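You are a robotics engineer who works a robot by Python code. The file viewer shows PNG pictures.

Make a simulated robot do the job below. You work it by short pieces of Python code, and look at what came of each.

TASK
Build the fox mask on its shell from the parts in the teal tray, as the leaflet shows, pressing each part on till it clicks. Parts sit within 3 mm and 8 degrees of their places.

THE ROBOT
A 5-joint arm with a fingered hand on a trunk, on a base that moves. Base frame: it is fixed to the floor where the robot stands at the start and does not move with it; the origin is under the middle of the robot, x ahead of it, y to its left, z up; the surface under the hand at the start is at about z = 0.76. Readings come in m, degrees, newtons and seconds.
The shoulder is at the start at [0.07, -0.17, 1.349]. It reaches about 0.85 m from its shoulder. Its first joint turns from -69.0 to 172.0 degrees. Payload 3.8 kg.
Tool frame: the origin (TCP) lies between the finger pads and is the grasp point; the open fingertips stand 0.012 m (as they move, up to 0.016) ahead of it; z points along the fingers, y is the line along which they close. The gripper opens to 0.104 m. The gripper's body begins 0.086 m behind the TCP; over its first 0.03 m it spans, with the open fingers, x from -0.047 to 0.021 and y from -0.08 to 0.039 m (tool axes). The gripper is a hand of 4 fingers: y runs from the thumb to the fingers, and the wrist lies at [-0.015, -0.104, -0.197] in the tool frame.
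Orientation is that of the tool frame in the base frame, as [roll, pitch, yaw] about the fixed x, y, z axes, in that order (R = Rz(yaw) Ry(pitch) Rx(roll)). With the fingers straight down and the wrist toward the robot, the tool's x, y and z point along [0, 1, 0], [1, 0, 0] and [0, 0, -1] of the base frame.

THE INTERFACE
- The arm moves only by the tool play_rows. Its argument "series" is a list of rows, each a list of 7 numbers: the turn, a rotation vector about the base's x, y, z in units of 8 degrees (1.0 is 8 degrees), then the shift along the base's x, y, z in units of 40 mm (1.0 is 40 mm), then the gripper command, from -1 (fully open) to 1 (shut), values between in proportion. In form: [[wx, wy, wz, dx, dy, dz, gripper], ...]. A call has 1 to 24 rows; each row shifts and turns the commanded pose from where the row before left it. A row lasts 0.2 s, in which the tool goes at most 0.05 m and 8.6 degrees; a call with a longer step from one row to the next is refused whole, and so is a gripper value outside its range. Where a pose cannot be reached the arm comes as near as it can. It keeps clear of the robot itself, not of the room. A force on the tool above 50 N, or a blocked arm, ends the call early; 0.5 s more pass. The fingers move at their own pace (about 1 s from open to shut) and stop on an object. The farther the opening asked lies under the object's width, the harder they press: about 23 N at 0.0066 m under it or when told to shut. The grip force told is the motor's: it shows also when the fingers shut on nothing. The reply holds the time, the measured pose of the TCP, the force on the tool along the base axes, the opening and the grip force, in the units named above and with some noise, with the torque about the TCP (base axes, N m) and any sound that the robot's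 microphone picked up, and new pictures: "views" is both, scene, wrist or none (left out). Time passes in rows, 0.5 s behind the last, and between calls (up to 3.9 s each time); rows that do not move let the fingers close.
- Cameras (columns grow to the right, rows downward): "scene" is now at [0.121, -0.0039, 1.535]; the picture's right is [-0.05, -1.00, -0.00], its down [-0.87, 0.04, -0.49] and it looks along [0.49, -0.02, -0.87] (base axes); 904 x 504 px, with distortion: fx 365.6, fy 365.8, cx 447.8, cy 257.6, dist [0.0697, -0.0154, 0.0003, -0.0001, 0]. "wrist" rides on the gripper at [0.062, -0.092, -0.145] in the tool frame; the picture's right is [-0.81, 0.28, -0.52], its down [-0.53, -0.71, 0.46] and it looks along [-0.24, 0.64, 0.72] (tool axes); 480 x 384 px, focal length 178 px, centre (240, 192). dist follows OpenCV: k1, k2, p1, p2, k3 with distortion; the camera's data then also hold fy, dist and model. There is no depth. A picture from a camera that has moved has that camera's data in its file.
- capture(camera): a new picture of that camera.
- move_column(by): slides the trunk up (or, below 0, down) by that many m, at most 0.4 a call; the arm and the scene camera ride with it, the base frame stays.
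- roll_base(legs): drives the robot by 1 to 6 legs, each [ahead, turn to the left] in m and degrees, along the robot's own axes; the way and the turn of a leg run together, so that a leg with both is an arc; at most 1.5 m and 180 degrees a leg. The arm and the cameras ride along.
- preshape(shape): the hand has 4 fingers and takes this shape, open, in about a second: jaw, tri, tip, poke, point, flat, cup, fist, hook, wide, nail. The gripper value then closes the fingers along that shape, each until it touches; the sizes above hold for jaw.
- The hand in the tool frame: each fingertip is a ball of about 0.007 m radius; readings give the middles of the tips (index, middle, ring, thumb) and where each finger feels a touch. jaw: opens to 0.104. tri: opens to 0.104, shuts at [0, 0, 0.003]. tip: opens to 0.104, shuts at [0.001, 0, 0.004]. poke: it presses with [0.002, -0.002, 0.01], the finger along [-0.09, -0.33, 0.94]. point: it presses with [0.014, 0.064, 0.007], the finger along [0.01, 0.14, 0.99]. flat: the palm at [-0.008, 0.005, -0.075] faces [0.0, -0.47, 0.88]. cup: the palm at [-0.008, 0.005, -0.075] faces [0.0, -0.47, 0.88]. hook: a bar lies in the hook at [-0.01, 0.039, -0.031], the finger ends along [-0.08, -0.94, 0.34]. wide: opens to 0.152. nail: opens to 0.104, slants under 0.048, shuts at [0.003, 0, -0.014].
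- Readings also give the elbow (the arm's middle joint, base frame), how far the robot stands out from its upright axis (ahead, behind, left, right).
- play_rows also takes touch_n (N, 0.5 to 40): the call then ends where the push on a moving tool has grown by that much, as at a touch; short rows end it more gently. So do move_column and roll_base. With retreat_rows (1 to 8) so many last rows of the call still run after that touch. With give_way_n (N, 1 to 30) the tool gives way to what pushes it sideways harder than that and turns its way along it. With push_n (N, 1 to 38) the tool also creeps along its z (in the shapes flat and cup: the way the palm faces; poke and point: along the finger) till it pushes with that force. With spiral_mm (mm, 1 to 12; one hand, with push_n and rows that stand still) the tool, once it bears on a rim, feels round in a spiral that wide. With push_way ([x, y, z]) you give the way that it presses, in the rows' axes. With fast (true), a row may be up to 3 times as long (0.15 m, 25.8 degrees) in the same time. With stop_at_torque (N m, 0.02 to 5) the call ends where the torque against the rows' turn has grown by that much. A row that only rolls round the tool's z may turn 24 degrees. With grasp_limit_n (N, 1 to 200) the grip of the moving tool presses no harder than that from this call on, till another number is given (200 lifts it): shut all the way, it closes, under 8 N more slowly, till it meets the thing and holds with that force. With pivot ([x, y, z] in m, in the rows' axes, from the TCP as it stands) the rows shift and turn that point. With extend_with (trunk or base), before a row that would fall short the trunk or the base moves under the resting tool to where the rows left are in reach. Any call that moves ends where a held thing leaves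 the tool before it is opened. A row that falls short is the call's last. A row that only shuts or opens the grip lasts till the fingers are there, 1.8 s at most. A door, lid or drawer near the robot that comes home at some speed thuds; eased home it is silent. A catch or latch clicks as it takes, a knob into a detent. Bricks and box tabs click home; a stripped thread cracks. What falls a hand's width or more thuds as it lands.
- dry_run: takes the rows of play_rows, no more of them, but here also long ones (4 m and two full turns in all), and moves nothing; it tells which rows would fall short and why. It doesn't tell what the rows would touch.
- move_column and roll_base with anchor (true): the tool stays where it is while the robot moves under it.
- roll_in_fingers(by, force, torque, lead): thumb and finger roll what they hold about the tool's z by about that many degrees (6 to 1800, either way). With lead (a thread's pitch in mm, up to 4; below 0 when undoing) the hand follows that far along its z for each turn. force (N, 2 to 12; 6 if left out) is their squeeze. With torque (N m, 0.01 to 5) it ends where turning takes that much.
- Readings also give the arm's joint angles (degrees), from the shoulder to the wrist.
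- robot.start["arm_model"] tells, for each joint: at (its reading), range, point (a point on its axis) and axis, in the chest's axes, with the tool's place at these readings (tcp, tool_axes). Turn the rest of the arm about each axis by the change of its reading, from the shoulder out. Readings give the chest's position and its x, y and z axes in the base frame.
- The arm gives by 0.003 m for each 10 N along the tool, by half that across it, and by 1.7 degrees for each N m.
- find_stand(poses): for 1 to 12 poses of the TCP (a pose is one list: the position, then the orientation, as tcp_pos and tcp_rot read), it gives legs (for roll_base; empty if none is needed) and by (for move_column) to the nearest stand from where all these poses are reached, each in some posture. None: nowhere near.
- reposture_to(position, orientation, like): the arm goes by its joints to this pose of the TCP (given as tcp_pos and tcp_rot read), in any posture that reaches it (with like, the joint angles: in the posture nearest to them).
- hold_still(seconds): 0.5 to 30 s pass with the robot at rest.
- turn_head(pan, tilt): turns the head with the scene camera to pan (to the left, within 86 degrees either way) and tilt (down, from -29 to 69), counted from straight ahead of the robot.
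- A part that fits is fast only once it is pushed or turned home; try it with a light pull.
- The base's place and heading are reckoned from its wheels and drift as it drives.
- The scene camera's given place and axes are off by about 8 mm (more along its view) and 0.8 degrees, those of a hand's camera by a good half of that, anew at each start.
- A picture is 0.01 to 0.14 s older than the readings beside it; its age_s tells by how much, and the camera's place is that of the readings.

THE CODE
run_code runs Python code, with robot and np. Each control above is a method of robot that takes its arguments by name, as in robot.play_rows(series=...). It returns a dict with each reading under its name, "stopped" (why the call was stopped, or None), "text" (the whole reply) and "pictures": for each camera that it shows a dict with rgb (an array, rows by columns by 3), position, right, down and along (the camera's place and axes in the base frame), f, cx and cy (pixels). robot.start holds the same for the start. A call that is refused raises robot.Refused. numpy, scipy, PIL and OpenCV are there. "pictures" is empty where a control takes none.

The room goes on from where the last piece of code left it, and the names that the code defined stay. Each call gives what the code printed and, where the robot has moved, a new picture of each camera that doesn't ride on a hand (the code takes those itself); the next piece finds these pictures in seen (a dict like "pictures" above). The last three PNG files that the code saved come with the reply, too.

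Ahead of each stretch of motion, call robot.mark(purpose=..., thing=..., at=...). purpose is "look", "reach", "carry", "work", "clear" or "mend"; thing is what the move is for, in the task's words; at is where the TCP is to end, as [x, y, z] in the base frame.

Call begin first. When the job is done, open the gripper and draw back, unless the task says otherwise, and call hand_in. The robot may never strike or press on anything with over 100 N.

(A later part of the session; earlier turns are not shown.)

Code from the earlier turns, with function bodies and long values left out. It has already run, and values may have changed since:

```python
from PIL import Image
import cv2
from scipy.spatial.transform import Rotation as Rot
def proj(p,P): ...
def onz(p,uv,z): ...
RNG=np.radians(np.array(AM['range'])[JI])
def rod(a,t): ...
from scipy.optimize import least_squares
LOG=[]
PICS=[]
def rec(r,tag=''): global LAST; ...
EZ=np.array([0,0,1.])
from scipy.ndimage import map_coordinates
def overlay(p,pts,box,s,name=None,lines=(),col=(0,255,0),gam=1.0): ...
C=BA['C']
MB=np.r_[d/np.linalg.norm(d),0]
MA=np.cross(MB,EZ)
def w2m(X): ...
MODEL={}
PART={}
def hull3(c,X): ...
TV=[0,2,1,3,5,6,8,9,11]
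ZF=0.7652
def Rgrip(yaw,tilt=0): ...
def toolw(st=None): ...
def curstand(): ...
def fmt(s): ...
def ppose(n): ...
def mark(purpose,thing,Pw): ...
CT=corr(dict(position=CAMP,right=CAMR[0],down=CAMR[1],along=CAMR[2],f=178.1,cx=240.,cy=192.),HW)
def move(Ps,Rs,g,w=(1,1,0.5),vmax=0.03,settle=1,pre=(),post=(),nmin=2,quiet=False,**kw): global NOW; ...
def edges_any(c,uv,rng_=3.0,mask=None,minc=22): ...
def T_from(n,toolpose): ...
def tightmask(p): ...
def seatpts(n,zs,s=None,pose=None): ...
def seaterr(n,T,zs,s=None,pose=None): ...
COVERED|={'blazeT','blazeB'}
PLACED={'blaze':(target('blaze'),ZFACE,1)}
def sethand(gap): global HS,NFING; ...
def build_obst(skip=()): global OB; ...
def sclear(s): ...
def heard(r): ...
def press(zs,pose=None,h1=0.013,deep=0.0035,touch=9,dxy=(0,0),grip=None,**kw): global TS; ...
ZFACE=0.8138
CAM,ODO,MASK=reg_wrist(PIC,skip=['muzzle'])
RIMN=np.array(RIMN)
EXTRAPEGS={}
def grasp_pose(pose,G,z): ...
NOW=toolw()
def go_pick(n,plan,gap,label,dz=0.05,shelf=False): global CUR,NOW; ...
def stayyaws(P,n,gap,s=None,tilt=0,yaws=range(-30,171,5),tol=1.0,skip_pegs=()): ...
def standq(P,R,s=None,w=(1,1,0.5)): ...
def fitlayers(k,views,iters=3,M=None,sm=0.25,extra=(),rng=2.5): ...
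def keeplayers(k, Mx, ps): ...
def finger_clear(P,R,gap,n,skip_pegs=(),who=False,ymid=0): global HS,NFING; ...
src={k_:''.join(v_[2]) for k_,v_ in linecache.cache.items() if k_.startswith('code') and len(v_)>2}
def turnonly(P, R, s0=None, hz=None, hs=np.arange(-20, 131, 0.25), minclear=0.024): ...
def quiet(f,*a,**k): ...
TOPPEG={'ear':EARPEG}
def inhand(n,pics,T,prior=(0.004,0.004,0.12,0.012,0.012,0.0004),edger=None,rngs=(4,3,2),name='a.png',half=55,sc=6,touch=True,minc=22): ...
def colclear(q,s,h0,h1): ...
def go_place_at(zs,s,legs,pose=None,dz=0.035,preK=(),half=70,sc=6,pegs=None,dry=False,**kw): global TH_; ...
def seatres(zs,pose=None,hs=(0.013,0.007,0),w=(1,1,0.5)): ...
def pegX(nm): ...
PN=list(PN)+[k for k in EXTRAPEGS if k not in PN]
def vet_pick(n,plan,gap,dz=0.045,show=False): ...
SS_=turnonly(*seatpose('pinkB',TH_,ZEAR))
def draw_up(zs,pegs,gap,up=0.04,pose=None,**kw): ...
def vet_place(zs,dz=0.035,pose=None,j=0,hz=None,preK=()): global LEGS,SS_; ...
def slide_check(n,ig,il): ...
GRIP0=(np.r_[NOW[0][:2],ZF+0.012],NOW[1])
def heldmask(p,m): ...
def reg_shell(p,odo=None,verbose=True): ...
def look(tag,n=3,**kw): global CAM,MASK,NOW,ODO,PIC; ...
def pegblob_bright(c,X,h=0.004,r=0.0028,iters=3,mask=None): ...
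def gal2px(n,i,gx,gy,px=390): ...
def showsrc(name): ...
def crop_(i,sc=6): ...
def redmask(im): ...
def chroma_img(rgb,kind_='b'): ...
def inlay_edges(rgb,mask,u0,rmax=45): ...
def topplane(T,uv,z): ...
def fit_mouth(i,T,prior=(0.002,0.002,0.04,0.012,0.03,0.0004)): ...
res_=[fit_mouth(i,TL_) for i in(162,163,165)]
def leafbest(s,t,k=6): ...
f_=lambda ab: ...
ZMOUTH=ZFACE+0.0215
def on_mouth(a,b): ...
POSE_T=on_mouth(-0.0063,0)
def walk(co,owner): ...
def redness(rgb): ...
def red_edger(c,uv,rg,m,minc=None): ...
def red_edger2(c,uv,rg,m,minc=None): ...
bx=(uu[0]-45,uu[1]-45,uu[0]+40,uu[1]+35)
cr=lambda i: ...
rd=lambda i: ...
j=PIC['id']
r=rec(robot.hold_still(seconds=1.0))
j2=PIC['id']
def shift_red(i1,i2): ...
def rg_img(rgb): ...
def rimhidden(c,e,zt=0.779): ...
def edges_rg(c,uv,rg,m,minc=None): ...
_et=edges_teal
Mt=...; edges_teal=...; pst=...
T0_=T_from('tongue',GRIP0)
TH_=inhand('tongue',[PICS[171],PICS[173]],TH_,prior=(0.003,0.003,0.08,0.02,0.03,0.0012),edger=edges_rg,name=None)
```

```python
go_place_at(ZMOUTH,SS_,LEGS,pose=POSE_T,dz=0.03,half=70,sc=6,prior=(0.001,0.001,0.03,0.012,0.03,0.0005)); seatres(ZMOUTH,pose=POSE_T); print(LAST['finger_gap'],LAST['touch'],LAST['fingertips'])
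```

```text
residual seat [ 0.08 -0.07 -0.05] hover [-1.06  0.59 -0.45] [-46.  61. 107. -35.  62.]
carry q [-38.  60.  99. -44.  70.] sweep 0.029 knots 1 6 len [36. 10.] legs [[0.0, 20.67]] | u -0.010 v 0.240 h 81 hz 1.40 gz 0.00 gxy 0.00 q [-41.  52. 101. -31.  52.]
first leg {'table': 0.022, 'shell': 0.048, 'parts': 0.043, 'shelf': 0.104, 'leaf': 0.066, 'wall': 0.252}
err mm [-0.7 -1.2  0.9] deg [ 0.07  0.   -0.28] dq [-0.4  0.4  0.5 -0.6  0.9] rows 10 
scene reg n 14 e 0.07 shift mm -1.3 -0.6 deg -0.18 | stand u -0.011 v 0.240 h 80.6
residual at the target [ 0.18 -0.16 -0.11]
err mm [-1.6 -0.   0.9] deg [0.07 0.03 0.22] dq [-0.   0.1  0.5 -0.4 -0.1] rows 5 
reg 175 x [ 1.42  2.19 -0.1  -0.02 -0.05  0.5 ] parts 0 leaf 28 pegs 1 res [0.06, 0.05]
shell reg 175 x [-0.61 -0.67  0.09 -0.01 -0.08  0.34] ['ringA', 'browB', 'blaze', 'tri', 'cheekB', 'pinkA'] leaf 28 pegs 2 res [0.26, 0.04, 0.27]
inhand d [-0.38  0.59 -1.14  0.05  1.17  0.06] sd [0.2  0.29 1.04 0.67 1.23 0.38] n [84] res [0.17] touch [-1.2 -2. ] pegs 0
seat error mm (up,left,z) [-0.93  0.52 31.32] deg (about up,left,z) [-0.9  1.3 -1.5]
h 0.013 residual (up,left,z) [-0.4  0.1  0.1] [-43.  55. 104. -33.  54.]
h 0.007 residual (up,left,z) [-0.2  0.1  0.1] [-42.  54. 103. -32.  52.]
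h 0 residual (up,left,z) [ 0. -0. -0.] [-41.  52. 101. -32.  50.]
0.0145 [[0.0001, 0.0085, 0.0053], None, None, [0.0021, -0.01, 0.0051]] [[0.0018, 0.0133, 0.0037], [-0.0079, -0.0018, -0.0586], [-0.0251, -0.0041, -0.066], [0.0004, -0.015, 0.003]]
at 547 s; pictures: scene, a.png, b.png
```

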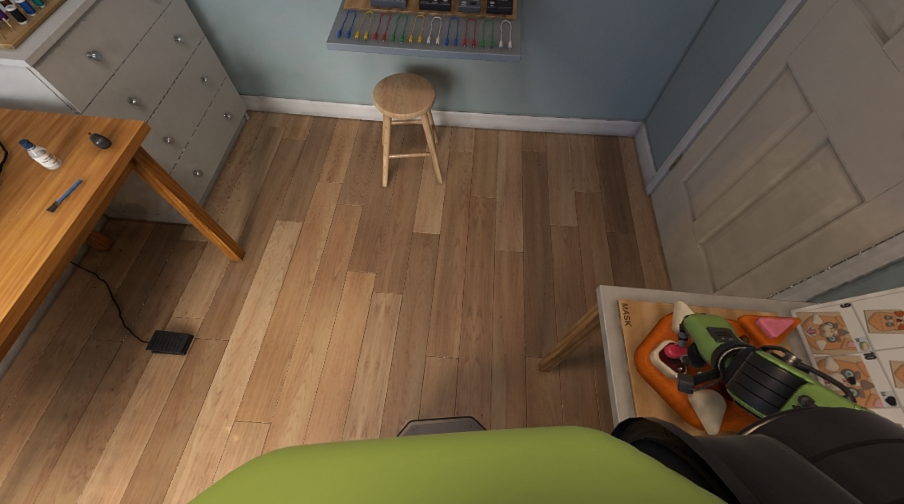

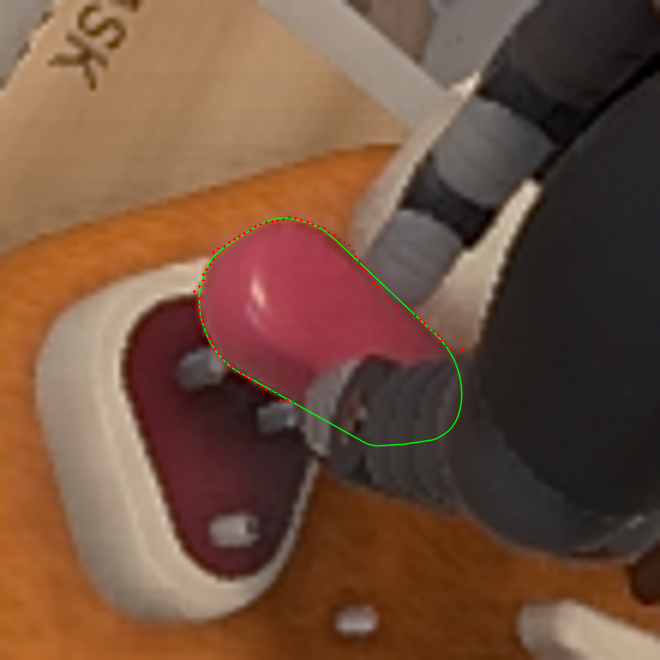

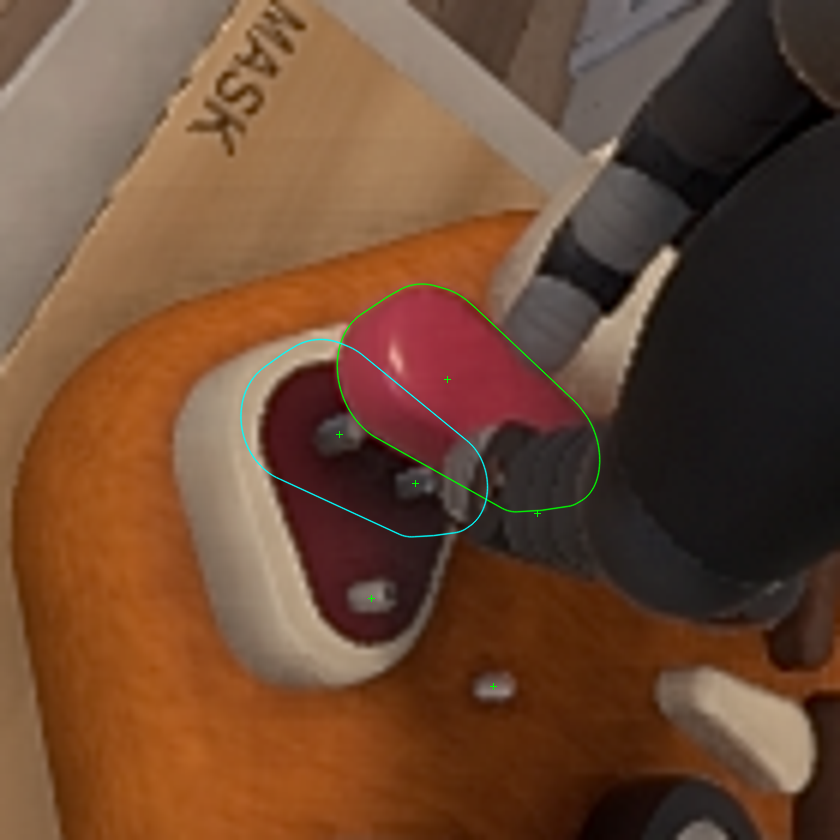

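```python
snapped=press(ZMOUTH,pose=POSE_T,h1=0.012,deep=0.0045,touch=9,name='b.png',half=60,sc=6); print('snapped',snapped)
```

```text
move res [ 0.09 -0.09 -0.07] reading-plan mm [0.8 0.9 7.2] F [0.8, 0.5, 3.9] gap 0.0177 10.2 | stopped in row 11: the force on the tool changed by as much as was asked; the commanded pose now lies on the row's line, as far along as the tool got {'touch': [[0.0009, 0.0076, 0.0051], None, None, [-0.0005, -0.0108, 0.0041]], "joints allow a turn about the tool's z of": [0.0, 0.0], 'stopped in row 11': "the force on the tool changed by as much as was asked; the commanded pose now lies on the row's line, as far along as the tool got"}
reg 176 x [ 0.68 -0.09  0.03 -0.01 -0.05  0.43] parts 0 leaf 20 pegs 0 res [0.04]
shell reg 176 x [-0.26  0.32 -0.06  0.   -0.07  0.42] ['ringA', 'browB', 'blaze', 'tri', 'cheekB'] leaf 20 pegs 0 res [0.21, 0.04]
inhand d [ 1.19 -0.6   1.18  0.95  0.25  0.07] sd [0.24 0.35 1.2  1.51 1.33 0.39] n [83] res [0.24] touch [-1.7 -1.7] pegs 0
seat error mm (up,left,z) [ 1.5  -0.49  4.08] deg (about up,left,z) [1.  0.4 1.3]
snapped False
at 549 s; pictures: scene, b.png
```

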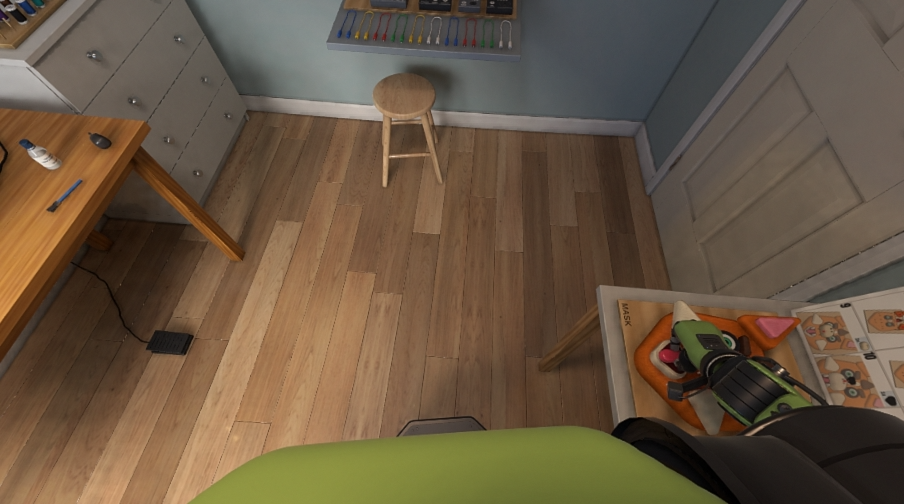

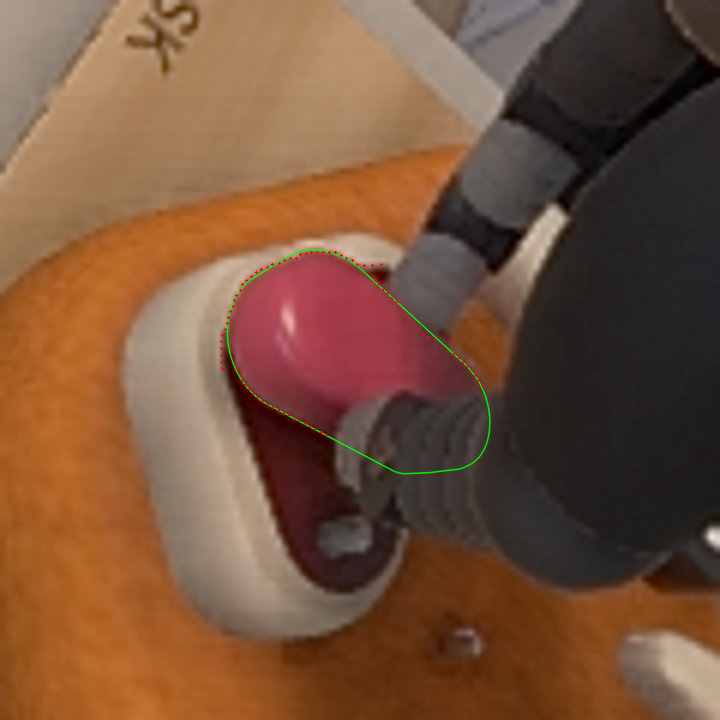

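```python
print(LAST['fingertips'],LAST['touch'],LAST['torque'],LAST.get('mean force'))
for pr in((0.003,0.003,0.05,0.03,0.05,0.003),):
    T2=inhand('tongue',[PIC],TH_,prior=pr,name='a.png',half=45,sc=9); seaterr('tongue',T2,ZMOUTH,pose=POSE_T); print(T2[1]*1e3)
uu=proj(CAM,np.r_[POSE_T[:2],ZMOUTH]).astype(int)
overlay(CAM,[pegX(k) for k in PN if k not in COVERED],(uu[0]-45,uu[1]-50,uu[0]+45,uu[1]+50),9,'b.png',lines=[(hull3(CAM,seatpts('tongue',ZMOUTH+h_,pose=POSE_T))[0] if isinstance(hull3(CAM,seatpts('tongue',ZMOUTH+h_,pose=POSE_T)),tuple) else hull3(CAM,seatpts('tongue',ZMOUTH+h_,pose=POSE_T)),col) for h_,col in((0,(0,255,255)),(0.004,(0,255,0)),(0.008,(255,255,0)))],gam=0.8)
showsrc('snap2'); showsrc('hull3'); showsrc('overlay')
```

```text
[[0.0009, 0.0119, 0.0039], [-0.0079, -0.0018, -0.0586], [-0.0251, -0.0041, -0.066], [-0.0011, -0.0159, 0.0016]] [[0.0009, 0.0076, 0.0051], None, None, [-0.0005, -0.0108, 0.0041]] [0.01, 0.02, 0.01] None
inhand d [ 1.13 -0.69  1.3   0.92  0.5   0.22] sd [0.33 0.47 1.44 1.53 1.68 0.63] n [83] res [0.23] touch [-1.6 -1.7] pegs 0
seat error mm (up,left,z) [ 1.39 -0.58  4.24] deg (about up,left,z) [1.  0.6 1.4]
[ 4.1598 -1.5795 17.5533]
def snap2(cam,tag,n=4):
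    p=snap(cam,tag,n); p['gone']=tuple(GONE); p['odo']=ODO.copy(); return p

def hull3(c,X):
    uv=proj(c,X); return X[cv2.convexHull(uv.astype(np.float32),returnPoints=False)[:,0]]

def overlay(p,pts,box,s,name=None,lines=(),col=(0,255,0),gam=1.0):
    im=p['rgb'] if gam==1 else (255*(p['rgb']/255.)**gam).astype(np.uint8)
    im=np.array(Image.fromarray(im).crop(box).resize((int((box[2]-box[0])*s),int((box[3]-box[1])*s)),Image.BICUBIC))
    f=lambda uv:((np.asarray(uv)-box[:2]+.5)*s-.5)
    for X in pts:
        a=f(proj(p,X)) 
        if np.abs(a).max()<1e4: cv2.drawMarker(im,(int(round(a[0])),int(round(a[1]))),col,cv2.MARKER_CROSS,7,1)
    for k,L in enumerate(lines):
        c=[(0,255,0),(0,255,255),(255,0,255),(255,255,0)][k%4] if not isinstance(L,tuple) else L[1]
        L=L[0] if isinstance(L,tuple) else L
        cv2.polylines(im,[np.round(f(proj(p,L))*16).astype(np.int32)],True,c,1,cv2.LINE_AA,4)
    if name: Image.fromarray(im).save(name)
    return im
at 549 s; pictures: a.png, b.png
```

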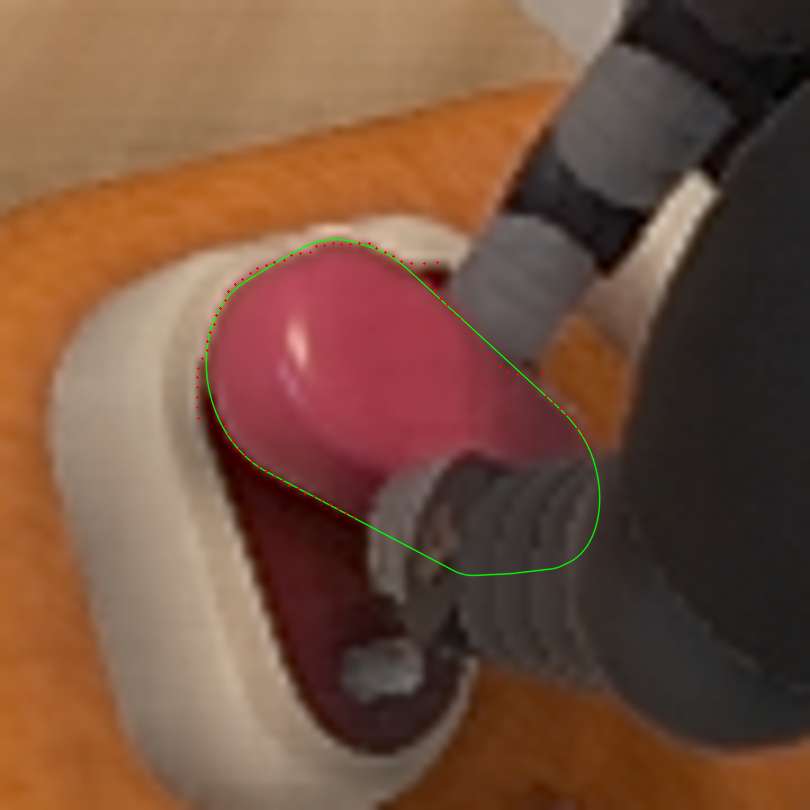

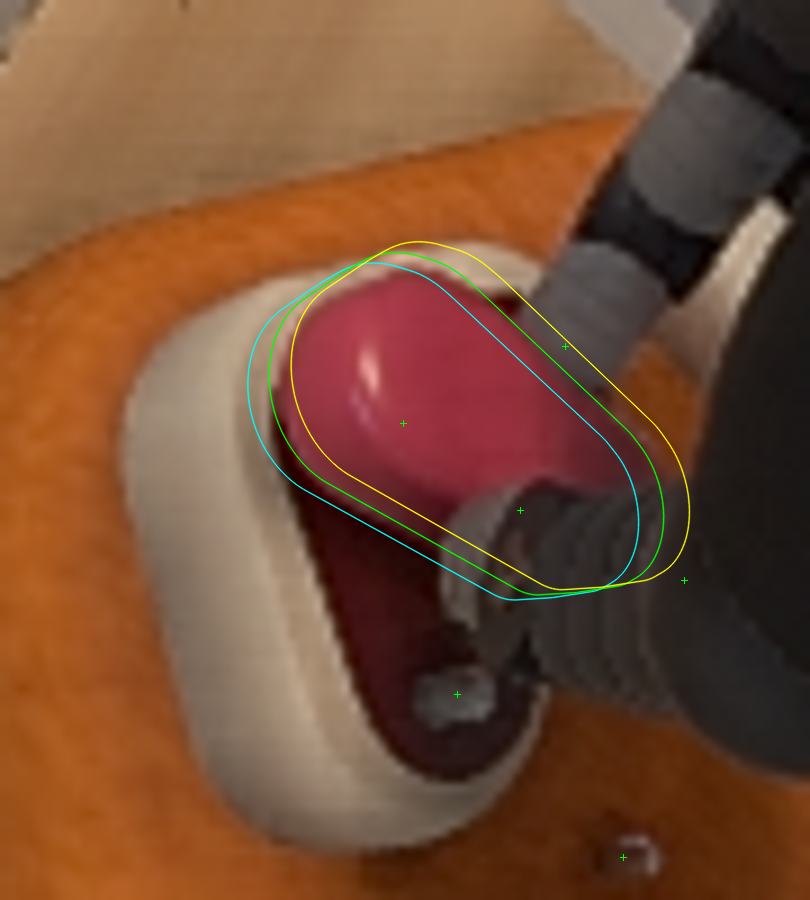

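```python
def partcam(T):  # wrist camera in the held part's frame
    R,t=T; return dict(CT,position=(CT['position']-t)@R,right=CT['right']@R,down=CT['down']@R,along=CT['along']@R)
def worldcam2part(c,pose,z):
    R=rod(EZ,pose[2]); t=np.r_[pose[:2],z]; return dict(c,position=(c['position']-t)@R,right=c['right']@R,down=c['down']@R,along=c['along']@R)
views_=[dict(partcam(res_[k][0]),rgb=PICS[i]['rgb']) for k,i in enumerate((162,163,165))]
c175=reg_shell(PICS[175],PICS[175]['odo'],verbose=False)[0]; c167=reg_shell(PICS[167],PICS[167]['odo'],verbose=False)[0]
views_+=[dict(worldcam2part(C[i],ppose('mouth'),ZF),rgb=PICS[i]['rgb']) for i in(161,125)]+[dict(worldcam2part(c,PLACED['mouth'][0],ZFACE),rgb=PICS[i]['rgb']) for c,i in((c167,167),(c175,175))]
tt=np.linspace(0,2*np.pi,24); rows_=[]
for L,rr in((TOPPEG['mouth'][0],0.003),(TOPPEG['mouth'][2],0.0022),(TOPPEG['mouth'][3],0.0022)):
    ims=[]
    for c in views_:
        uu=np.round(proj(c,L)).astype(int); ln=[(np.c_[L[0]+rr*np.cos(tt),L[1]+rr*np.sin(tt),0*tt+z],col) for z,col in((0.0215,(0,255,0)),(0.0295,(255,255,0)))]
        ims.append(overlay(c,[],(uu[0]-10,uu[1]-10,uu[0]+10,uu[1]+10),11,lines=ln,gam=0.6))
    rows_.append(np.hstack(ims))
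Image.fromarray(np.vstack(rows_)).save('a.png')
for l in LOG[-6:]: print({k:l[k] for k in('time_s','tcp_pos','ft_force','torque','finger_gap') if k in l})
```

```text
{'time_s': 540.4, 'tcp_pos': [0.7485, 0.1578, 0.8201], 'ft_force': [-0.2, -0.6, -0.4], 'torque': [-0.04, -0.02, -0.02], 'finger_gap': 0.0162}
{'time_s': 541.4, 'tcp_pos': [0.7485, 0.1581, 0.8197], 'ft_force': [-1.1, 0.6, 0.2], 'torque': [-0.01, -0.02, -0.01], 'finger_gap': 0.0162}
{'time_s': 543.7, 'tcp_pos': [0.6862, 0.2033, 0.8886], 'ft_force': [0.2, 0.5, 0.2], 'torque': [0.04, 0.01, -0.02], 'finger_gap': 0.0162}
{'time_s': 545.5, 'tcp_pos': [0.6538, 0.4228, 0.8876], 'ft_force': [0.2, -0.4, 0.1], 'torque': [0.01, 0.0, 0.0], 'finger_gap': 0.0147}
{'time_s': 546.9, 'tcp_pos': [0.5746, 0.4224, 0.8843], 'ft_force': [-0.1, -0.1, 0.7], 'torque': [-0.02, -0.05, -0.02], 'finger_gap': 0.0145}
{'time_s': 549.5, 'tcp_pos': [0.5764, 0.4212, 0.8563], 'ft_force': [0.8, 0.5, 3.9], 'torque': [0.01, 0.02, 0.01], 'finger_gap': 0.0177}
at 549 s; pictures: a.png
```

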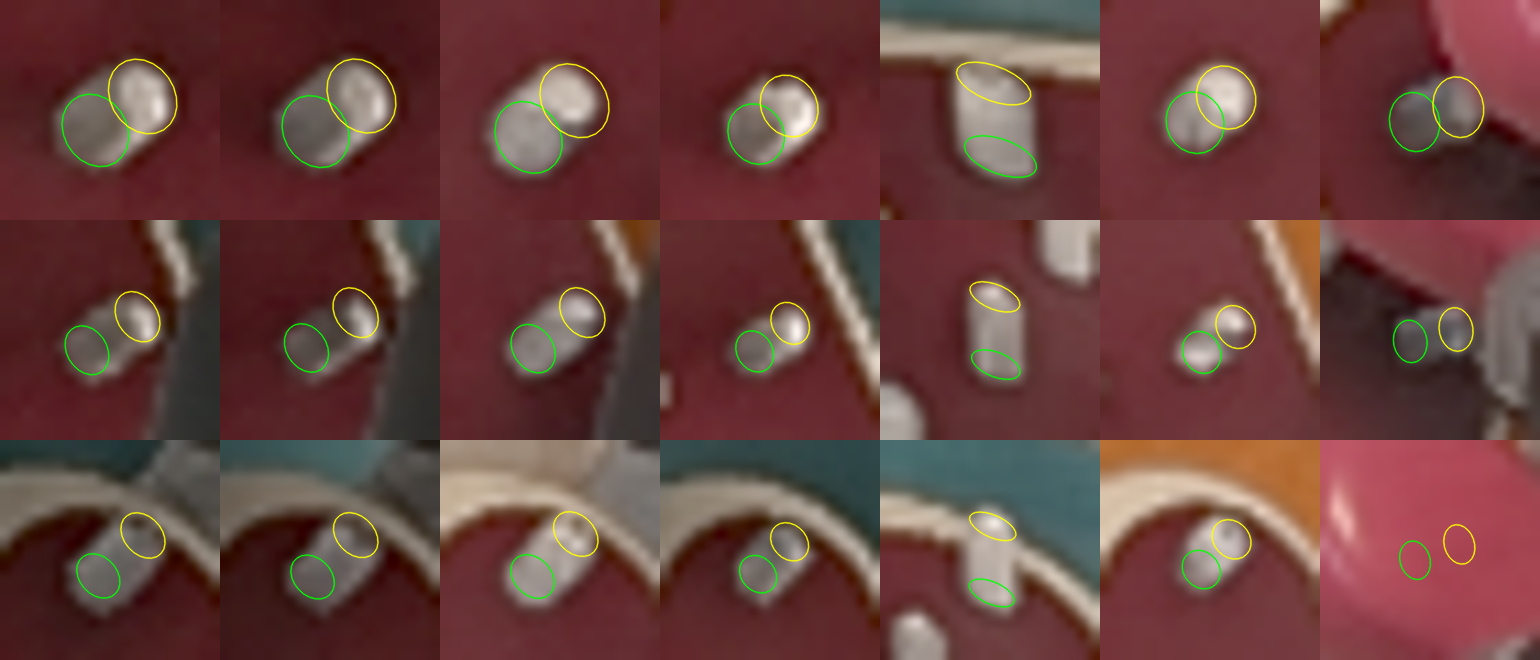

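```python
r=rec(robot.hold_still(seconds=0.6)); F=np.array(r.get('mean force',r['ft_force'])); print(F,'up,left',F@MA,F@MB,r['torque'],r['tcp_pos'],r['finger_gap'],r['touch'],heard(r)); showsrc('play'); showsrc('zrows'); showsrc('rec')
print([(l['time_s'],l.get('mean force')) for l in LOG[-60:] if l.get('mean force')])
```

```text
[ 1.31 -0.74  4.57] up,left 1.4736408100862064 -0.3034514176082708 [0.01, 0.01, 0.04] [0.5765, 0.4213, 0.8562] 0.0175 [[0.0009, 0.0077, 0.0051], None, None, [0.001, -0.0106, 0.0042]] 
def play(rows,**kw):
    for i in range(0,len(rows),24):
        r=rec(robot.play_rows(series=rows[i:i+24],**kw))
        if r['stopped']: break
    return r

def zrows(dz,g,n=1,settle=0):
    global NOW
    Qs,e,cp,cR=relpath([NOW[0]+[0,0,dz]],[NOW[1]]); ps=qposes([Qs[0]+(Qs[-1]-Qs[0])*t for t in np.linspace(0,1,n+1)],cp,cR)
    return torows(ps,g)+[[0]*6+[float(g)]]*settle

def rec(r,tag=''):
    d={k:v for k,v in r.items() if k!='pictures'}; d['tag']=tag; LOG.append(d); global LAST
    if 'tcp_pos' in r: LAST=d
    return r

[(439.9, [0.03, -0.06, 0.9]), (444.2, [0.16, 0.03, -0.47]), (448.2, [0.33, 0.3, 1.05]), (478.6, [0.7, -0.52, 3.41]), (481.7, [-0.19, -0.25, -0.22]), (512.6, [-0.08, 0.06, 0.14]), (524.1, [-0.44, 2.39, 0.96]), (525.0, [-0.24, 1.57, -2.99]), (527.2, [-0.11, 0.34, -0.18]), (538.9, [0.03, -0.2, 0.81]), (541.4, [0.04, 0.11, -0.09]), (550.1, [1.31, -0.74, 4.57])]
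at 550 s; pictures: scene
```

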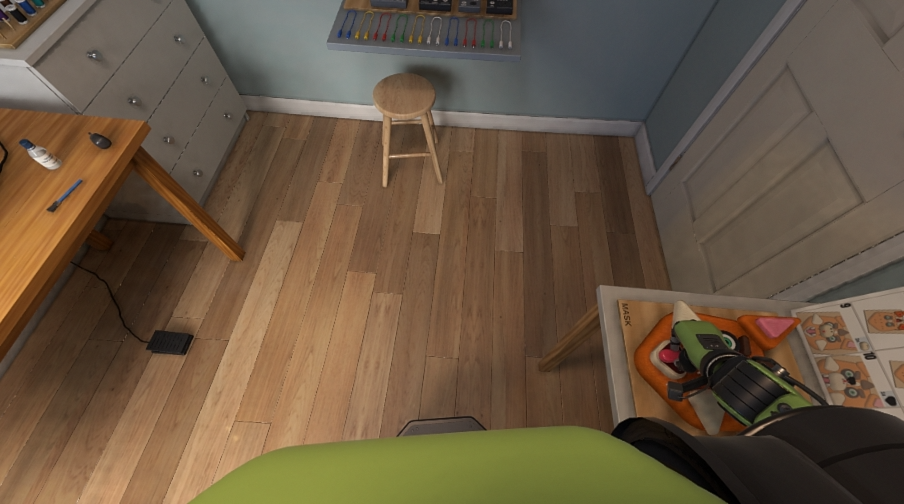

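```python
NOW=(np.r_[NOW[0][:2],toolw()[0][2]],NOW[1]); P0_=NOW[0].copy(); mark('work','tongue',P0_+MA*0.0016-EZ*0.0045)
r=move([P0_+MA*0.0016-EZ*0.0008,P0_+MA*0.0018-EZ*0.0065],[NOW[1]]*2,1.0,vmax=0.0015,touch_n=7,settle=2); print(r['tcp_pos'],r.get('mean force'))
look('tongue_seat2',3,parts=False); TS=inhand('tongue',[PIC],T2,prior=(0.003,0.003,0.05,0.03,0.05,0.002),name='b.png',half=50,sc=8); seaterr('tongue',TS,ZMOUTH,pose=POSE_T)
```

```text
move res [ 0.15 -0.14 -0.1 ] reading-plan mm [0.3 2.6 7.7] F [-0.2, 2.1, 2.6] gap 0.0094 10.7 | stopped in row 5: the force on the tool changed by as much as was asked; the commanded pose now lies on the row's line, as far along as the tool got {"joints allow a turn about the tool's z of": [0.0, 0.0], 'heard': 'snap', 'stopped in row 5': "the force on the tool changed by as much as was asked; the commanded pose now lies on the row's line, as far along as the tool got"}
[0.5776, 0.4219, 0.8574] None
reg 177 x [-0.52 -0.23 -0.   -0.01 -0.02  0.2 ] parts 0 leaf 20 pegs 0 res [0.03]
shell reg 177 x [-0.7   0.07 -0.03  0.   -0.05  0.1 ] ['ringA', 'browA', 'browB', 'blaze', 'tri', 'cheekB'] leaf 20 pegs 1 res [0.24, 0.07, 0.11]
inhand d [-1.28  1.68  0.82  0.69  1.87  1.52] sd [0.61 0.77 1.63 1.64 2.34 1.29] n [64] res [0.4] touch None pegs 0
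seat error mm (up,left,z) [2.38 2.92 5.98] deg (about up,left,z) [1.9 2.6 2.3]
at 552 s; pictures: scene, b.png
```

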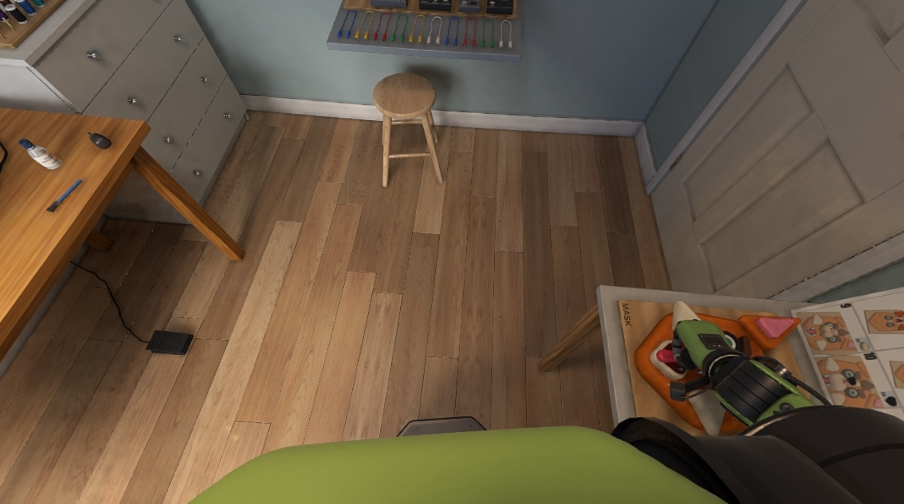

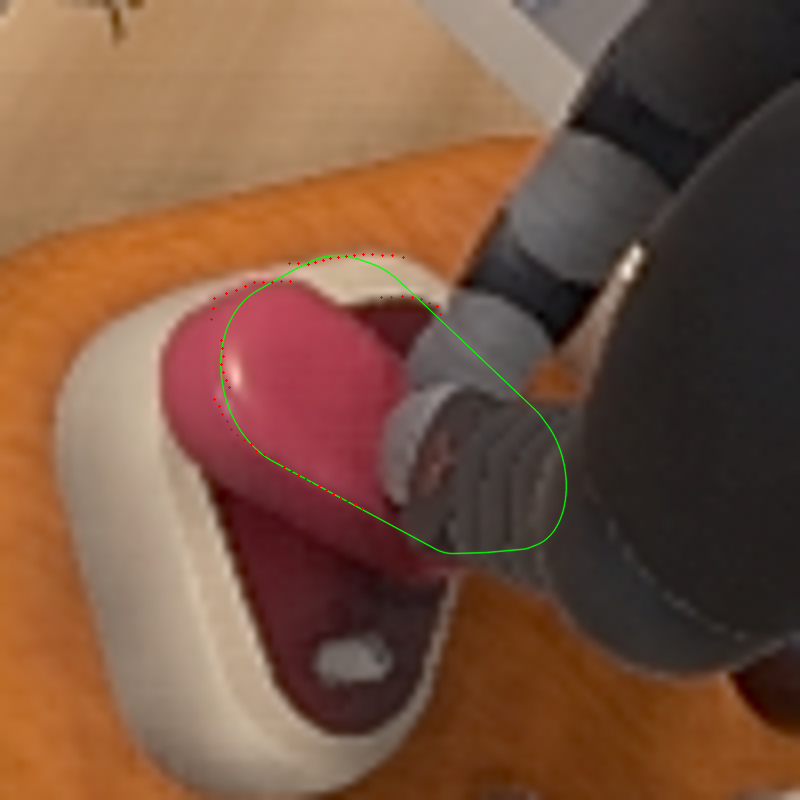

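```python
print(LAST['touch'],LAST['fingertips'])
uu=proj(CAM,np.r_[POSE_T[:2],ZMOUTH]).astype(int)
overlay(CAM,[pegX(k) for k in PN if k not in COVERED],(uu[0]-45,uu[1]-50,uu[0]+45,uu[1]+50),9,'b.png',lines=[(hull3(CAM,seatpts('tongue',ZMOUTH+h_,pose=POSE_T)),col) for h_,col in((0,(0,255,255)),(0.002,(0,255,0)))],gam=0.8)
```

```text
Traceback (most recent call last):
  File "code274", line 1, in <module>
    print(LAST['touch'],LAST['fingertips'])
          ~~~~^^^^^^^^^
KeyError: 'touch'
at 552 s; pictures: none, as the robot has not moved
```

```python
print(LAST['text'])
uu=proj(CAM,np.r_[POSE_T[:2],ZMOUTH]).astype(int)
overlay(CAM,[pegX(k) for k in PN if k not in COVERED],(uu[0]-45,uu[1]-50,uu[0]+45,uu[1]+50),9,'b.png',lines=[(hull3(CAM,seatpts('tongue',ZMOUTH+h_,pose=POSE_T)),col) for h_,col in((0,(0,255,255)),(0.002,(0,255,0)))],gam=0.8)
```

```text
time_s: 551.7
tcp_pos: [0.5776, 0.4219, 0.8574]
tcp_rot: [179.4, 12.4, 160.6]
ft_force: [-0.2, 2.1, 2.6]
torque: [0.02, 0.0, 0.02]
finger_gap: 0.0094
gripper_force: 10.7
shape: tip
fingertips: [[0.002, 0.0044, 0.0017], [-0.0081, -0.0028, -0.0573], [-0.0244, -0.005, -0.0641], [0.0002, -0.0056, 0.0012]]
joint angles: [-41.6, 53.5, 0.0, 101.2, 0.0, -30.7, 52.0]
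elbow: [0.4994, 0.1084, 1.2263]
joints allow a turn about the tool's z of: [0.0, 0.0]
trunk travel left (down, up): [-0.852, 0.088]
robot x, y, heading: [0.0722, 0.2257, 80.1]
stands out: [0.326, 0.272, 0.309, 0.513]
chest position: [0.0713, 0.2261, 1.3999]
chest axes: [[0.1717, 0.9852, -0.0001], [-0.9852, 0.1717, -0.0003], [-0.0002, 0.0002, 1.0]]
head pan, tilt: [-2.8, 60.7]
heard: snap
stopped in row 5: the force on the tool changed by as much as was asked; the commanded pose now lies on the row's line, as far along as the tool got
at 552 s; pictures: b.png
```

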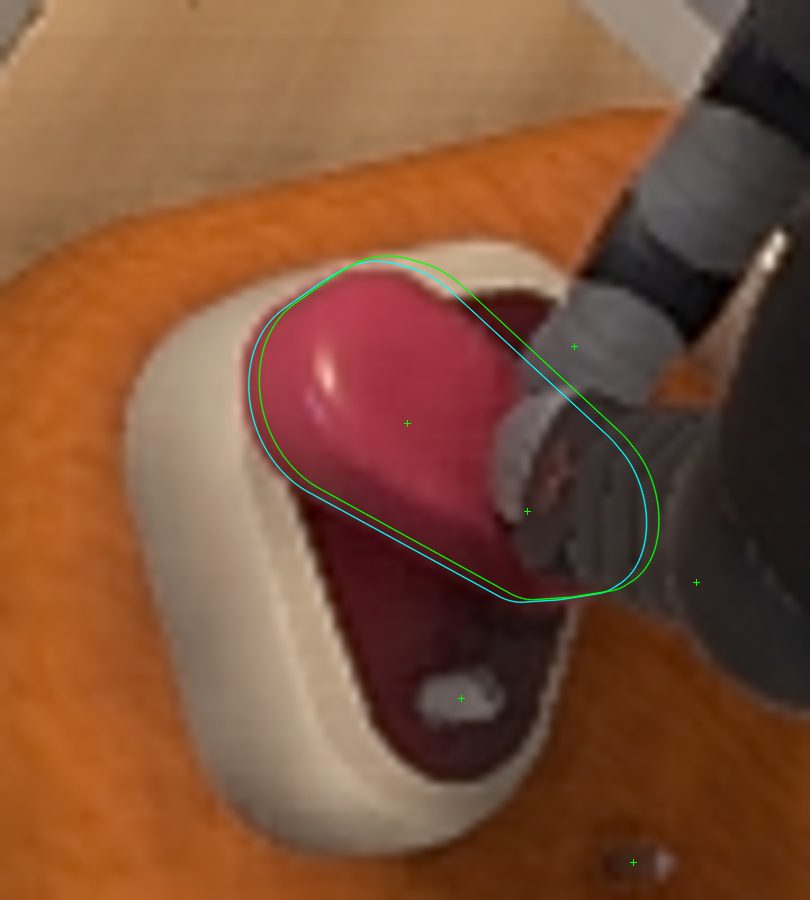

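```python
NOW=(np.r_[NOW[0][:2],toolw()[0][2]],NOW[1])
draw_up(ZMOUTH,{'mouth0','mouth2'},0.028,0.035,pose=POSE_T,half=55,sc=7)
```

```text
move res [-1.7   0.76 -1.06] reading-plan mm [ 0.  -0.5 -1.8] F [0.1, 0.2, 0.2] gap 0.0274 0.0 |  {"joints allow a turn about the tool's z of": [0.0, 0.0]}
heard: 
reg 178 x [ 1.84  2.13 -0.16 -0.02 -0.01  0.37] parts 0 leaf 32 pegs 1 res [0.05, 0.06]
shell reg 178 x [-1.73 -1.44  0.25 -0.03 -0.1  -0.08] ['ringA', 'browB', 'blaze', 'tri', 'cheekA', 'cheekB', 'pinkA', 'pinkB'] leaf 32 pegs 1 res [0.24, 0.04, 0.2]
tongue seated off by (up,left) mm [-0.75 -0.69] deg 0.2 edges 100
at 553 s; pictures: scene, a.png
```

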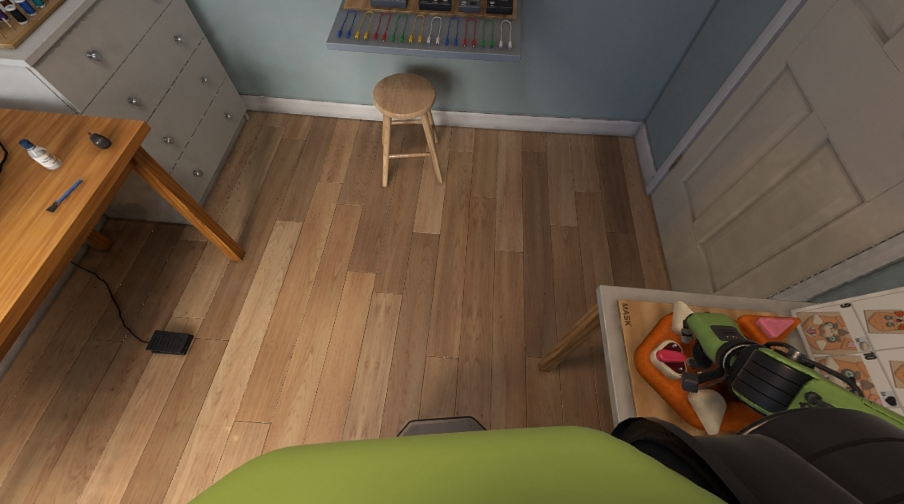

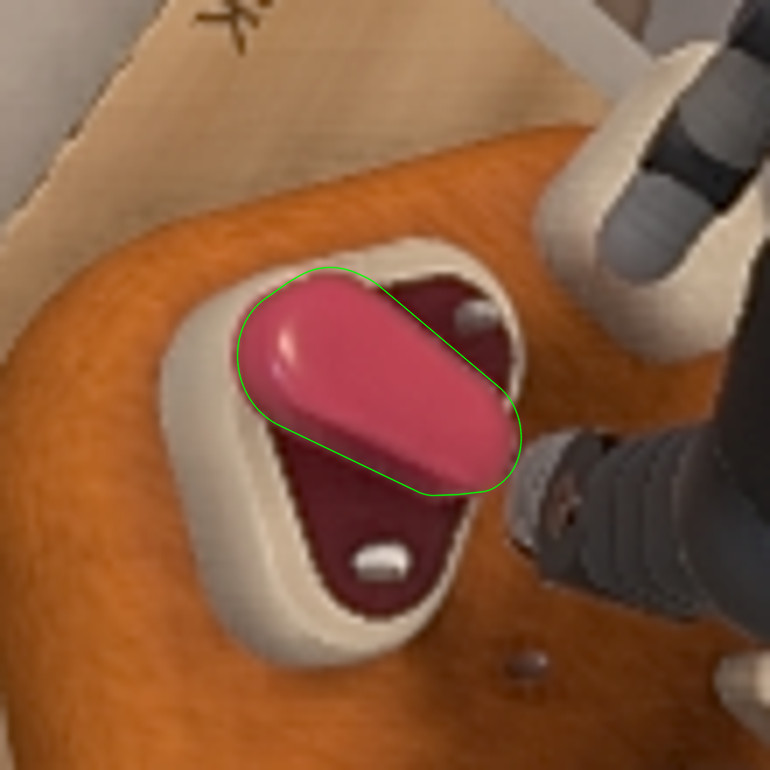

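```python
for f in ['plan_round','round_pose','stayyaws','standq','Rgrip','T_from','kind']: showsrc(f)
hit=[k for k,v in src.items() if isinstance(v,str) and 'round_pose(' in v]; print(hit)
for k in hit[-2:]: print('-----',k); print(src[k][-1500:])
```

```text
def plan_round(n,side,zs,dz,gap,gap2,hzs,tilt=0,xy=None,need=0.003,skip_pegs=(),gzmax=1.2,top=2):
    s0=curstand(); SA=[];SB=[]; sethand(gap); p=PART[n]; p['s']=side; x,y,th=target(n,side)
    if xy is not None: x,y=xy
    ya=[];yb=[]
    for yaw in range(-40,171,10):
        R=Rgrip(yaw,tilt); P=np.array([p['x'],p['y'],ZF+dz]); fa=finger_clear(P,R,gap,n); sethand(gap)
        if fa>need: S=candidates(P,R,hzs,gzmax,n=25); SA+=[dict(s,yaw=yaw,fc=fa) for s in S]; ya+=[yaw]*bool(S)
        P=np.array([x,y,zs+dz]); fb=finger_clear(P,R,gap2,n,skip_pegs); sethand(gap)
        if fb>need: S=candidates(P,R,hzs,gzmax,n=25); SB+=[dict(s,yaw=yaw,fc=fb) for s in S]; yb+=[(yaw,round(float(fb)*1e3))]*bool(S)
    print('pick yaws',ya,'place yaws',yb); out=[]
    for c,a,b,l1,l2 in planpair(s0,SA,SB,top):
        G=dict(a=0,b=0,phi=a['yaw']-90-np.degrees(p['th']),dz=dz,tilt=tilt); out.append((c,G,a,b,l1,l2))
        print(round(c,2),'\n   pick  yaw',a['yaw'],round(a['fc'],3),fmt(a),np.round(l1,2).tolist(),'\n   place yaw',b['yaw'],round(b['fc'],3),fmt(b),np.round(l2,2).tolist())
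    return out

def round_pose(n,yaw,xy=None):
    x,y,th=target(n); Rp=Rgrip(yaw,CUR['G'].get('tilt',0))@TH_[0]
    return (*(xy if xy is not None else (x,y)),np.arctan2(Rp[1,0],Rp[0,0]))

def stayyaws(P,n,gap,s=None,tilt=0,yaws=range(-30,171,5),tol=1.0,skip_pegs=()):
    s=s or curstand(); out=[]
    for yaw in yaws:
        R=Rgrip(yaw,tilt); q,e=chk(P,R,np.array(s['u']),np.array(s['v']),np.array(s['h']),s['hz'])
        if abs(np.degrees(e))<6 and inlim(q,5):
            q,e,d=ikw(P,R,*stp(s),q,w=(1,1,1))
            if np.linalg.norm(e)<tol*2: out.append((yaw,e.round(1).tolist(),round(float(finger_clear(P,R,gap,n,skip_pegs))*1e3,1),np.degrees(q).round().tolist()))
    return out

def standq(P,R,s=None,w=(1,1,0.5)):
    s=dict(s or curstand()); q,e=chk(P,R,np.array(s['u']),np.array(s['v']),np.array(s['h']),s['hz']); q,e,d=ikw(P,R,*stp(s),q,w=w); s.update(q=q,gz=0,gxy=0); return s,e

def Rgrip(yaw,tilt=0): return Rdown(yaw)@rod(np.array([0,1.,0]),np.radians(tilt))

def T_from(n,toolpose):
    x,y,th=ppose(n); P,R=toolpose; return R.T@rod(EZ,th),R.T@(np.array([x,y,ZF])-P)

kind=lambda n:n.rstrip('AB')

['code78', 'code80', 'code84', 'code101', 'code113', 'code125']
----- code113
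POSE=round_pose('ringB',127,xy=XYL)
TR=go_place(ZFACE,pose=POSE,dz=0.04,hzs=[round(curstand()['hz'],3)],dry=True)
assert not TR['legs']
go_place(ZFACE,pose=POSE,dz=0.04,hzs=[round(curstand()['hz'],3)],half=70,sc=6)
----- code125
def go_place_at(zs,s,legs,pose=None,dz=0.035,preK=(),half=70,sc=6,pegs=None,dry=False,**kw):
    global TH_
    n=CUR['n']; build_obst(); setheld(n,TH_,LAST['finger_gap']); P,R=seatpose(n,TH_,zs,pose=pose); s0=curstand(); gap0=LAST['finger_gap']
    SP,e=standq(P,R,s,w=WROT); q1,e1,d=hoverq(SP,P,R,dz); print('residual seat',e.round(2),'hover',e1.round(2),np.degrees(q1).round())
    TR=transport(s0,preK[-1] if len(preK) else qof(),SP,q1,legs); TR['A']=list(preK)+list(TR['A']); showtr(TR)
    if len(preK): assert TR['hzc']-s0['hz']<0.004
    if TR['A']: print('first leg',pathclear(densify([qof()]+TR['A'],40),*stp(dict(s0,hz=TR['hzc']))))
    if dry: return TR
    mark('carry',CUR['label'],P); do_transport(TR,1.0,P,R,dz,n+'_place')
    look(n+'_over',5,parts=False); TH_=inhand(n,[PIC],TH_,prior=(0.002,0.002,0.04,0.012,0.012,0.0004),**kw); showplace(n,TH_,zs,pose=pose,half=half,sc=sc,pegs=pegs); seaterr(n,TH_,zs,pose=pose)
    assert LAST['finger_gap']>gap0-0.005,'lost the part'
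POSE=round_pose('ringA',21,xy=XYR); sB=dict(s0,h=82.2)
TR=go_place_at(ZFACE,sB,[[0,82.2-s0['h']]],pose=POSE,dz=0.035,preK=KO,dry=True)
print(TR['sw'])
at 553 s; pictures: none, as the robot has not moved
```

```python
ZMOUTH=ZFACE+0.0208; build_obst(); CUR_SUPPORT=['mouth']; s0=curstand(); DZF=0.0155
XF={'L':EXTRAPEGS['mouth3'][:2],'R':EXTRAPEGS['mouth1'][:2]}; print({k:(w2m(np.r_[v,0])[:2]*1e3).round(1) for k,v in XF.items()})
def yawtable(P,n,gap,tilt,hz,pegs=(),yaws=range(-30,171,15)):
    out=[]
    for yaw in yaws:
        R=Rgrip(yaw,tilt); fc=finger_clear(P,R,gap,n,pegs); sethand(gap)
        if fc<0.001: continue
        out.append('%d(fc%.0f):'%(yaw,fc*1e3)+','.join('h%.0f/g%.1f'%(s['h'],s['gz']) for s in quiet(turnonly,P,R,s0,hz) if s['cl']>0.022))
    return ' '.join(out)
for tilt in(0,-8):
    print('tilt',tilt)
    for n in('fangA','fangB'): print('  ',n,yawtable(np.r_[ppose(n)[:2],ZF+DZF],n,0.028,tilt,1.40))
    for k,v in XF.items(): print('  ',k,yawtable(np.r_[v,ZMOUTH+DZF],'fangA',0.022,tilt,1.40,('mouth1','mouth3'),range(20,131,10)))
```

```text
{'L': array([-110.4,   22.7]), 'R': array([-110.7,  -23.3])}
tilt 0
   fangA -30(fc58):h39/g1.0 -15(fc56):h43/g0.9 0(fc57):h46/g1.0 15(fc59):h49/g1.1 30(fc64):h52/g1.2 45(fc70):h55/g1.2 60(fc77):h62/g0.9 75(fc85): 90(fc88):h17/g0.2,h44/g0.4 105(fc82):h53/g0.2 120(fc75):h58/g0.8 135(fc71):h63/g1.5 150(fc68):h70/g2.0 165(fc66):
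   fangB -30(fc38):h25/g1.3 -15(fc33):h27/g1.1 0(fc29):h28/g1.1 15(fc27):h30/g1.2 30(fc28):h30/g1.1 45(fc30):h30/g0.9,h75/g0.1 60(fc35):h13/g0.5,h40/g0.4 75(fc33):h38/g0.1 90(fc33):h40/g0.7 105(fc35):h45/g1.4 120(fc39):h54/g2.5 135(fc40): 150(fc30): 165(fc23):
   L 40(fc1):h78/g0.9 50(fc4):h79/g1.0 60(fc7):h80/g1.1 70(fc4):h81/g1.2
   R 70(fc2):h80/g1.3 80(fc5):h80/g1.3 90(fc5):h82/g1.2 100(fc2):
tilt -8
   fangA -30(fc60): -15(fc57):h41/g1.0 0(fc56):h44/g0.9 15(fc58):h48/g1.0 30(fc61):h51/g1.1 45(fc67):h54/g1.2 60(fc75):h58/g1.1 75(fc83): 90(fc85): 105(fc78):h3/g0.0,h46/g0.3 120(fc73):h54/g0.3 135(fc68):h58/g1.0 150(fc66):h64/g1.6 165(fc65):h72/g2.1
   fangB -30(fc35): -15(fc30):h27/g1.4 0(fc27):h28/g1.2 15(fc26):h30/g1.2 30(fc28):h31/g1.2 45(fc32):h32/g1.1 60(fc38):h32/g0.8,h58/g0.3 75(fc40):h6/g0.4,h36/g0.4 90(fc41):h38/g0.2 105(fc43):h40/g0.8 120(fc48):h45/g1.5 135(fc45):h55/g2.7 150(fc35): 165(fc27):
   L 50(fc4):h78/g0.9 60(fc6):h80/g1.0 70(fc3):h81/g1.2
   R 70(fc3):h79/g1.2 80(fc6):h80/g1.3 90(fc6):h82/g1.3 100(fc3):h84/g1.3
at 553 s; pictures: none, as the robot has not moved
```

```python
s0=curstand(); print(fmt(dict(s0,gz=0,gxy=0)))
for tilt in(0,-6,6):
    print('tilt',tilt)
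    for n in('fangA','fangB'):
        o=stayyaws(np.r_[ppose(n)[:2],ZF+DZF],n,0.028,tilt=tilt,yaws=range(20,100,1),tol=0.3); print('  ',n,o[len(o)//2] if o else None,len(o))
    for k,v in XF.items():
        o=stayyaws(np.r_[v,ZMOUTH+DZF],'fangA',0.022,tilt=tilt,yaws=range(40,110,5),tol=0.8,skip_pegs=('mouth1','mouth3')); print('  ',k,[(a[0],round(float(np.linalg.norm(a[1])),1),a[2]) for a in o],o[len(o)//2][3] if o else None)
print(np.degrees(RNG).round())
```

```text
u -0.012 v 0.242 h 81 hz 1.40 gz 0.00 gxy 0.00 q [-48.  64. 108. -36.  64.]
tilt 0
   fangA (63, [0.0, -0.1, 0.0], 78.8, [-56.0, 44.0, 79.0, -45.0, 140.0]) 3
   fangB (44, [0.0, -0.0, 0.0], 30.1, [-61.0, 34.0, 52.0, -21.0, 153.0]) 3
   L [(50, 1.3, 4.4), (55, 0.7, 5.9), (60, 0.2, 6.6), (65, 0.1, 5.1), (70, 0.3, 3.5), (75, 0.5, 2.0), (80, 0.5, 0.5), (85, 0.5, -1.0), (90, 0.4, -2.4), (95, 0.2, -3.8), (100, 0.0, -5.1), (105, 0.3, -6.3)] [-19.0, 38.0, 97.0, -82.0, 102.0]
   R [(65, 1.1, 0.8), (70, 0.7, 2.3), (75, 0.3, 3.9), (80, 0.1, 5.4), (85, 0.4, 6.9), (90, 0.6, 5.4), (95, 0.8, 3.9), (100, 0.9, 2.4), (105, 1.2, 0.9)] [-30.0, 41.0, 103.0, -77.0, 106.0]
tilt -6
   fangA (72, [-0.0, 0.2, -0.1], 82.0, [-55.0, 44.0, 79.0, -45.0, 129.0]) 3
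   fangB (53, [-0.0, 0.2, -0.1], 34.3, [-61.0, 35.0, 53.0, -21.0, 142.0]) 2
   L [(55, 1.3, 5.5), (60, 0.7, 6.3), (65, 0.1, 4.8), (70, 0.2, 3.2), (75, 0.5, 1.7), (80, 0.7, 0.2), (85, 0.9, -1.3), (90, 0.9, -2.7), (95, 0.8, -4.1), (100, 0.7, -5.4), (105, 0.5, -6.6)] [-14.0, 36.0, 94.0, -87.0, 96.0]
   R [(70, 1.3, 2.6), (75, 0.7, 4.2), (80, 0.2, 5.7), (85, 0.1, 7.3), (90, 0.5, 5.8), (95, 0.7, 4.3), (100, 1.0, 2.8), (105, 1.1, 1.3)] [-27.0, 40.0, 102.0, -80.0, 96.0]
tilt 6
   fangA (54, [-0.1, 0.2, -0.1], 75.6, [-55.0, 43.0, 79.0, -46.0, 150.0]) 2
   fangB (35, [-0.0, 0.0, -0.0], 27.8, [-61.0, 34.0, 53.0, -22.0, 163.0]) 3
   L [(40, 0.8, 1.7), (45, 0.2, 3.2), (50, 0.2, 4.8), (55, 0.6, 6.3), (60, 0.8, 7.0), (65, 1.0, 5.4), (70, 1.1, 3.8), (75, 1.1, 2.3), (80, 1.0, 0.8), (85, 0.9, -0.7), (90, 0.7, -2.1), (95, 0.4, -3.5), (100, 0.1, -4.8), (105, 0.1, -6.1)] [-21.0, 38.0, 98.0, -80.0, 111.0]
   R [(50, 1.3, -3.8), (55, 0.7, -2.4), (60, 0.2, -1.0), (65, 0.3, 0.5), (70, 0.6, 2.0), (75, 0.9, 3.5), (80, 1.2, 5.1), (85, 1.4, 6.5)] [-28.0, 40.0, 103.0, -82.0, 119.0]
[[ -66.  170.]
 [ -23.  147.]
 [   2.  144.]
 [-115.  115.]
 [-172.  172.]]
at 553 s; pictures: none, as the robot has not moved
```

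```python
WROT=(1,1,0.15); DZF=0.0148
def fang_plan(n,yaw):
    G=dict(a=0,b=0,phi=yaw-90-np.degrees(PART[n]['th']),dz=DZF,tilt=0,w=0.0146,cost=0); sethand(0.028); a,e=standq(*grasp_pose(ppose(n),G,ZF),curstand(),w=(1,1,0.5)); print('residual',e.round(2),'clear',round(sclear(a),3))
    return (0,G,a,a,[],[])
plan=fang_plan('fangA',63)
if vet_pick('fangA',plan,0.028,dz=0.05): go_pick('fangA',plan,0.028,'fang',0.05)
```

```text
residual [ 0.   -0.    0.01] clear 0.041
carry q [-66.  51.  91. -53. 150.] sweep 1 knots 6 0 len [97.  0.] legs [] | u -0.012 v 0.242 h 81 hz 1.40 gz 0.00 gxy 0.00 q [-55.  44.  78. -45. 140.]
{'table': 0.038, 'shell': 0.049, 'parts': 0.025, 'shelf': 0.153, 'leaf': 0.156, 'wall': 0.357}
carry q [-66.  51.  91. -53. 150.] sweep 1 knots 6 0 len [97.  0.] legs [] | u -0.012 v 0.242 h 81 hz 1.40 gz 0.00 gxy 0.00 q [-55.  44.  78. -45. 140.]
err mm [-1.3  0.2  0.7] deg [-0.19 -0.3  -0.52] dq [-0.  -0.   0.5 -0.8  0.4] rows 18 
residual at the target [ 0.   -0.01  0.01]
reg 179 x [ 1.27 -1.44  0.08 -0.01 -0.04  0.62] parts 2 leaf 29 pegs 0 res [0.24, 0.06]
pose in this picture vs model mm,deg [-0.02  0.42 84.  ] err 0.22 37
at 557 s; pictures: scene, a.png
```

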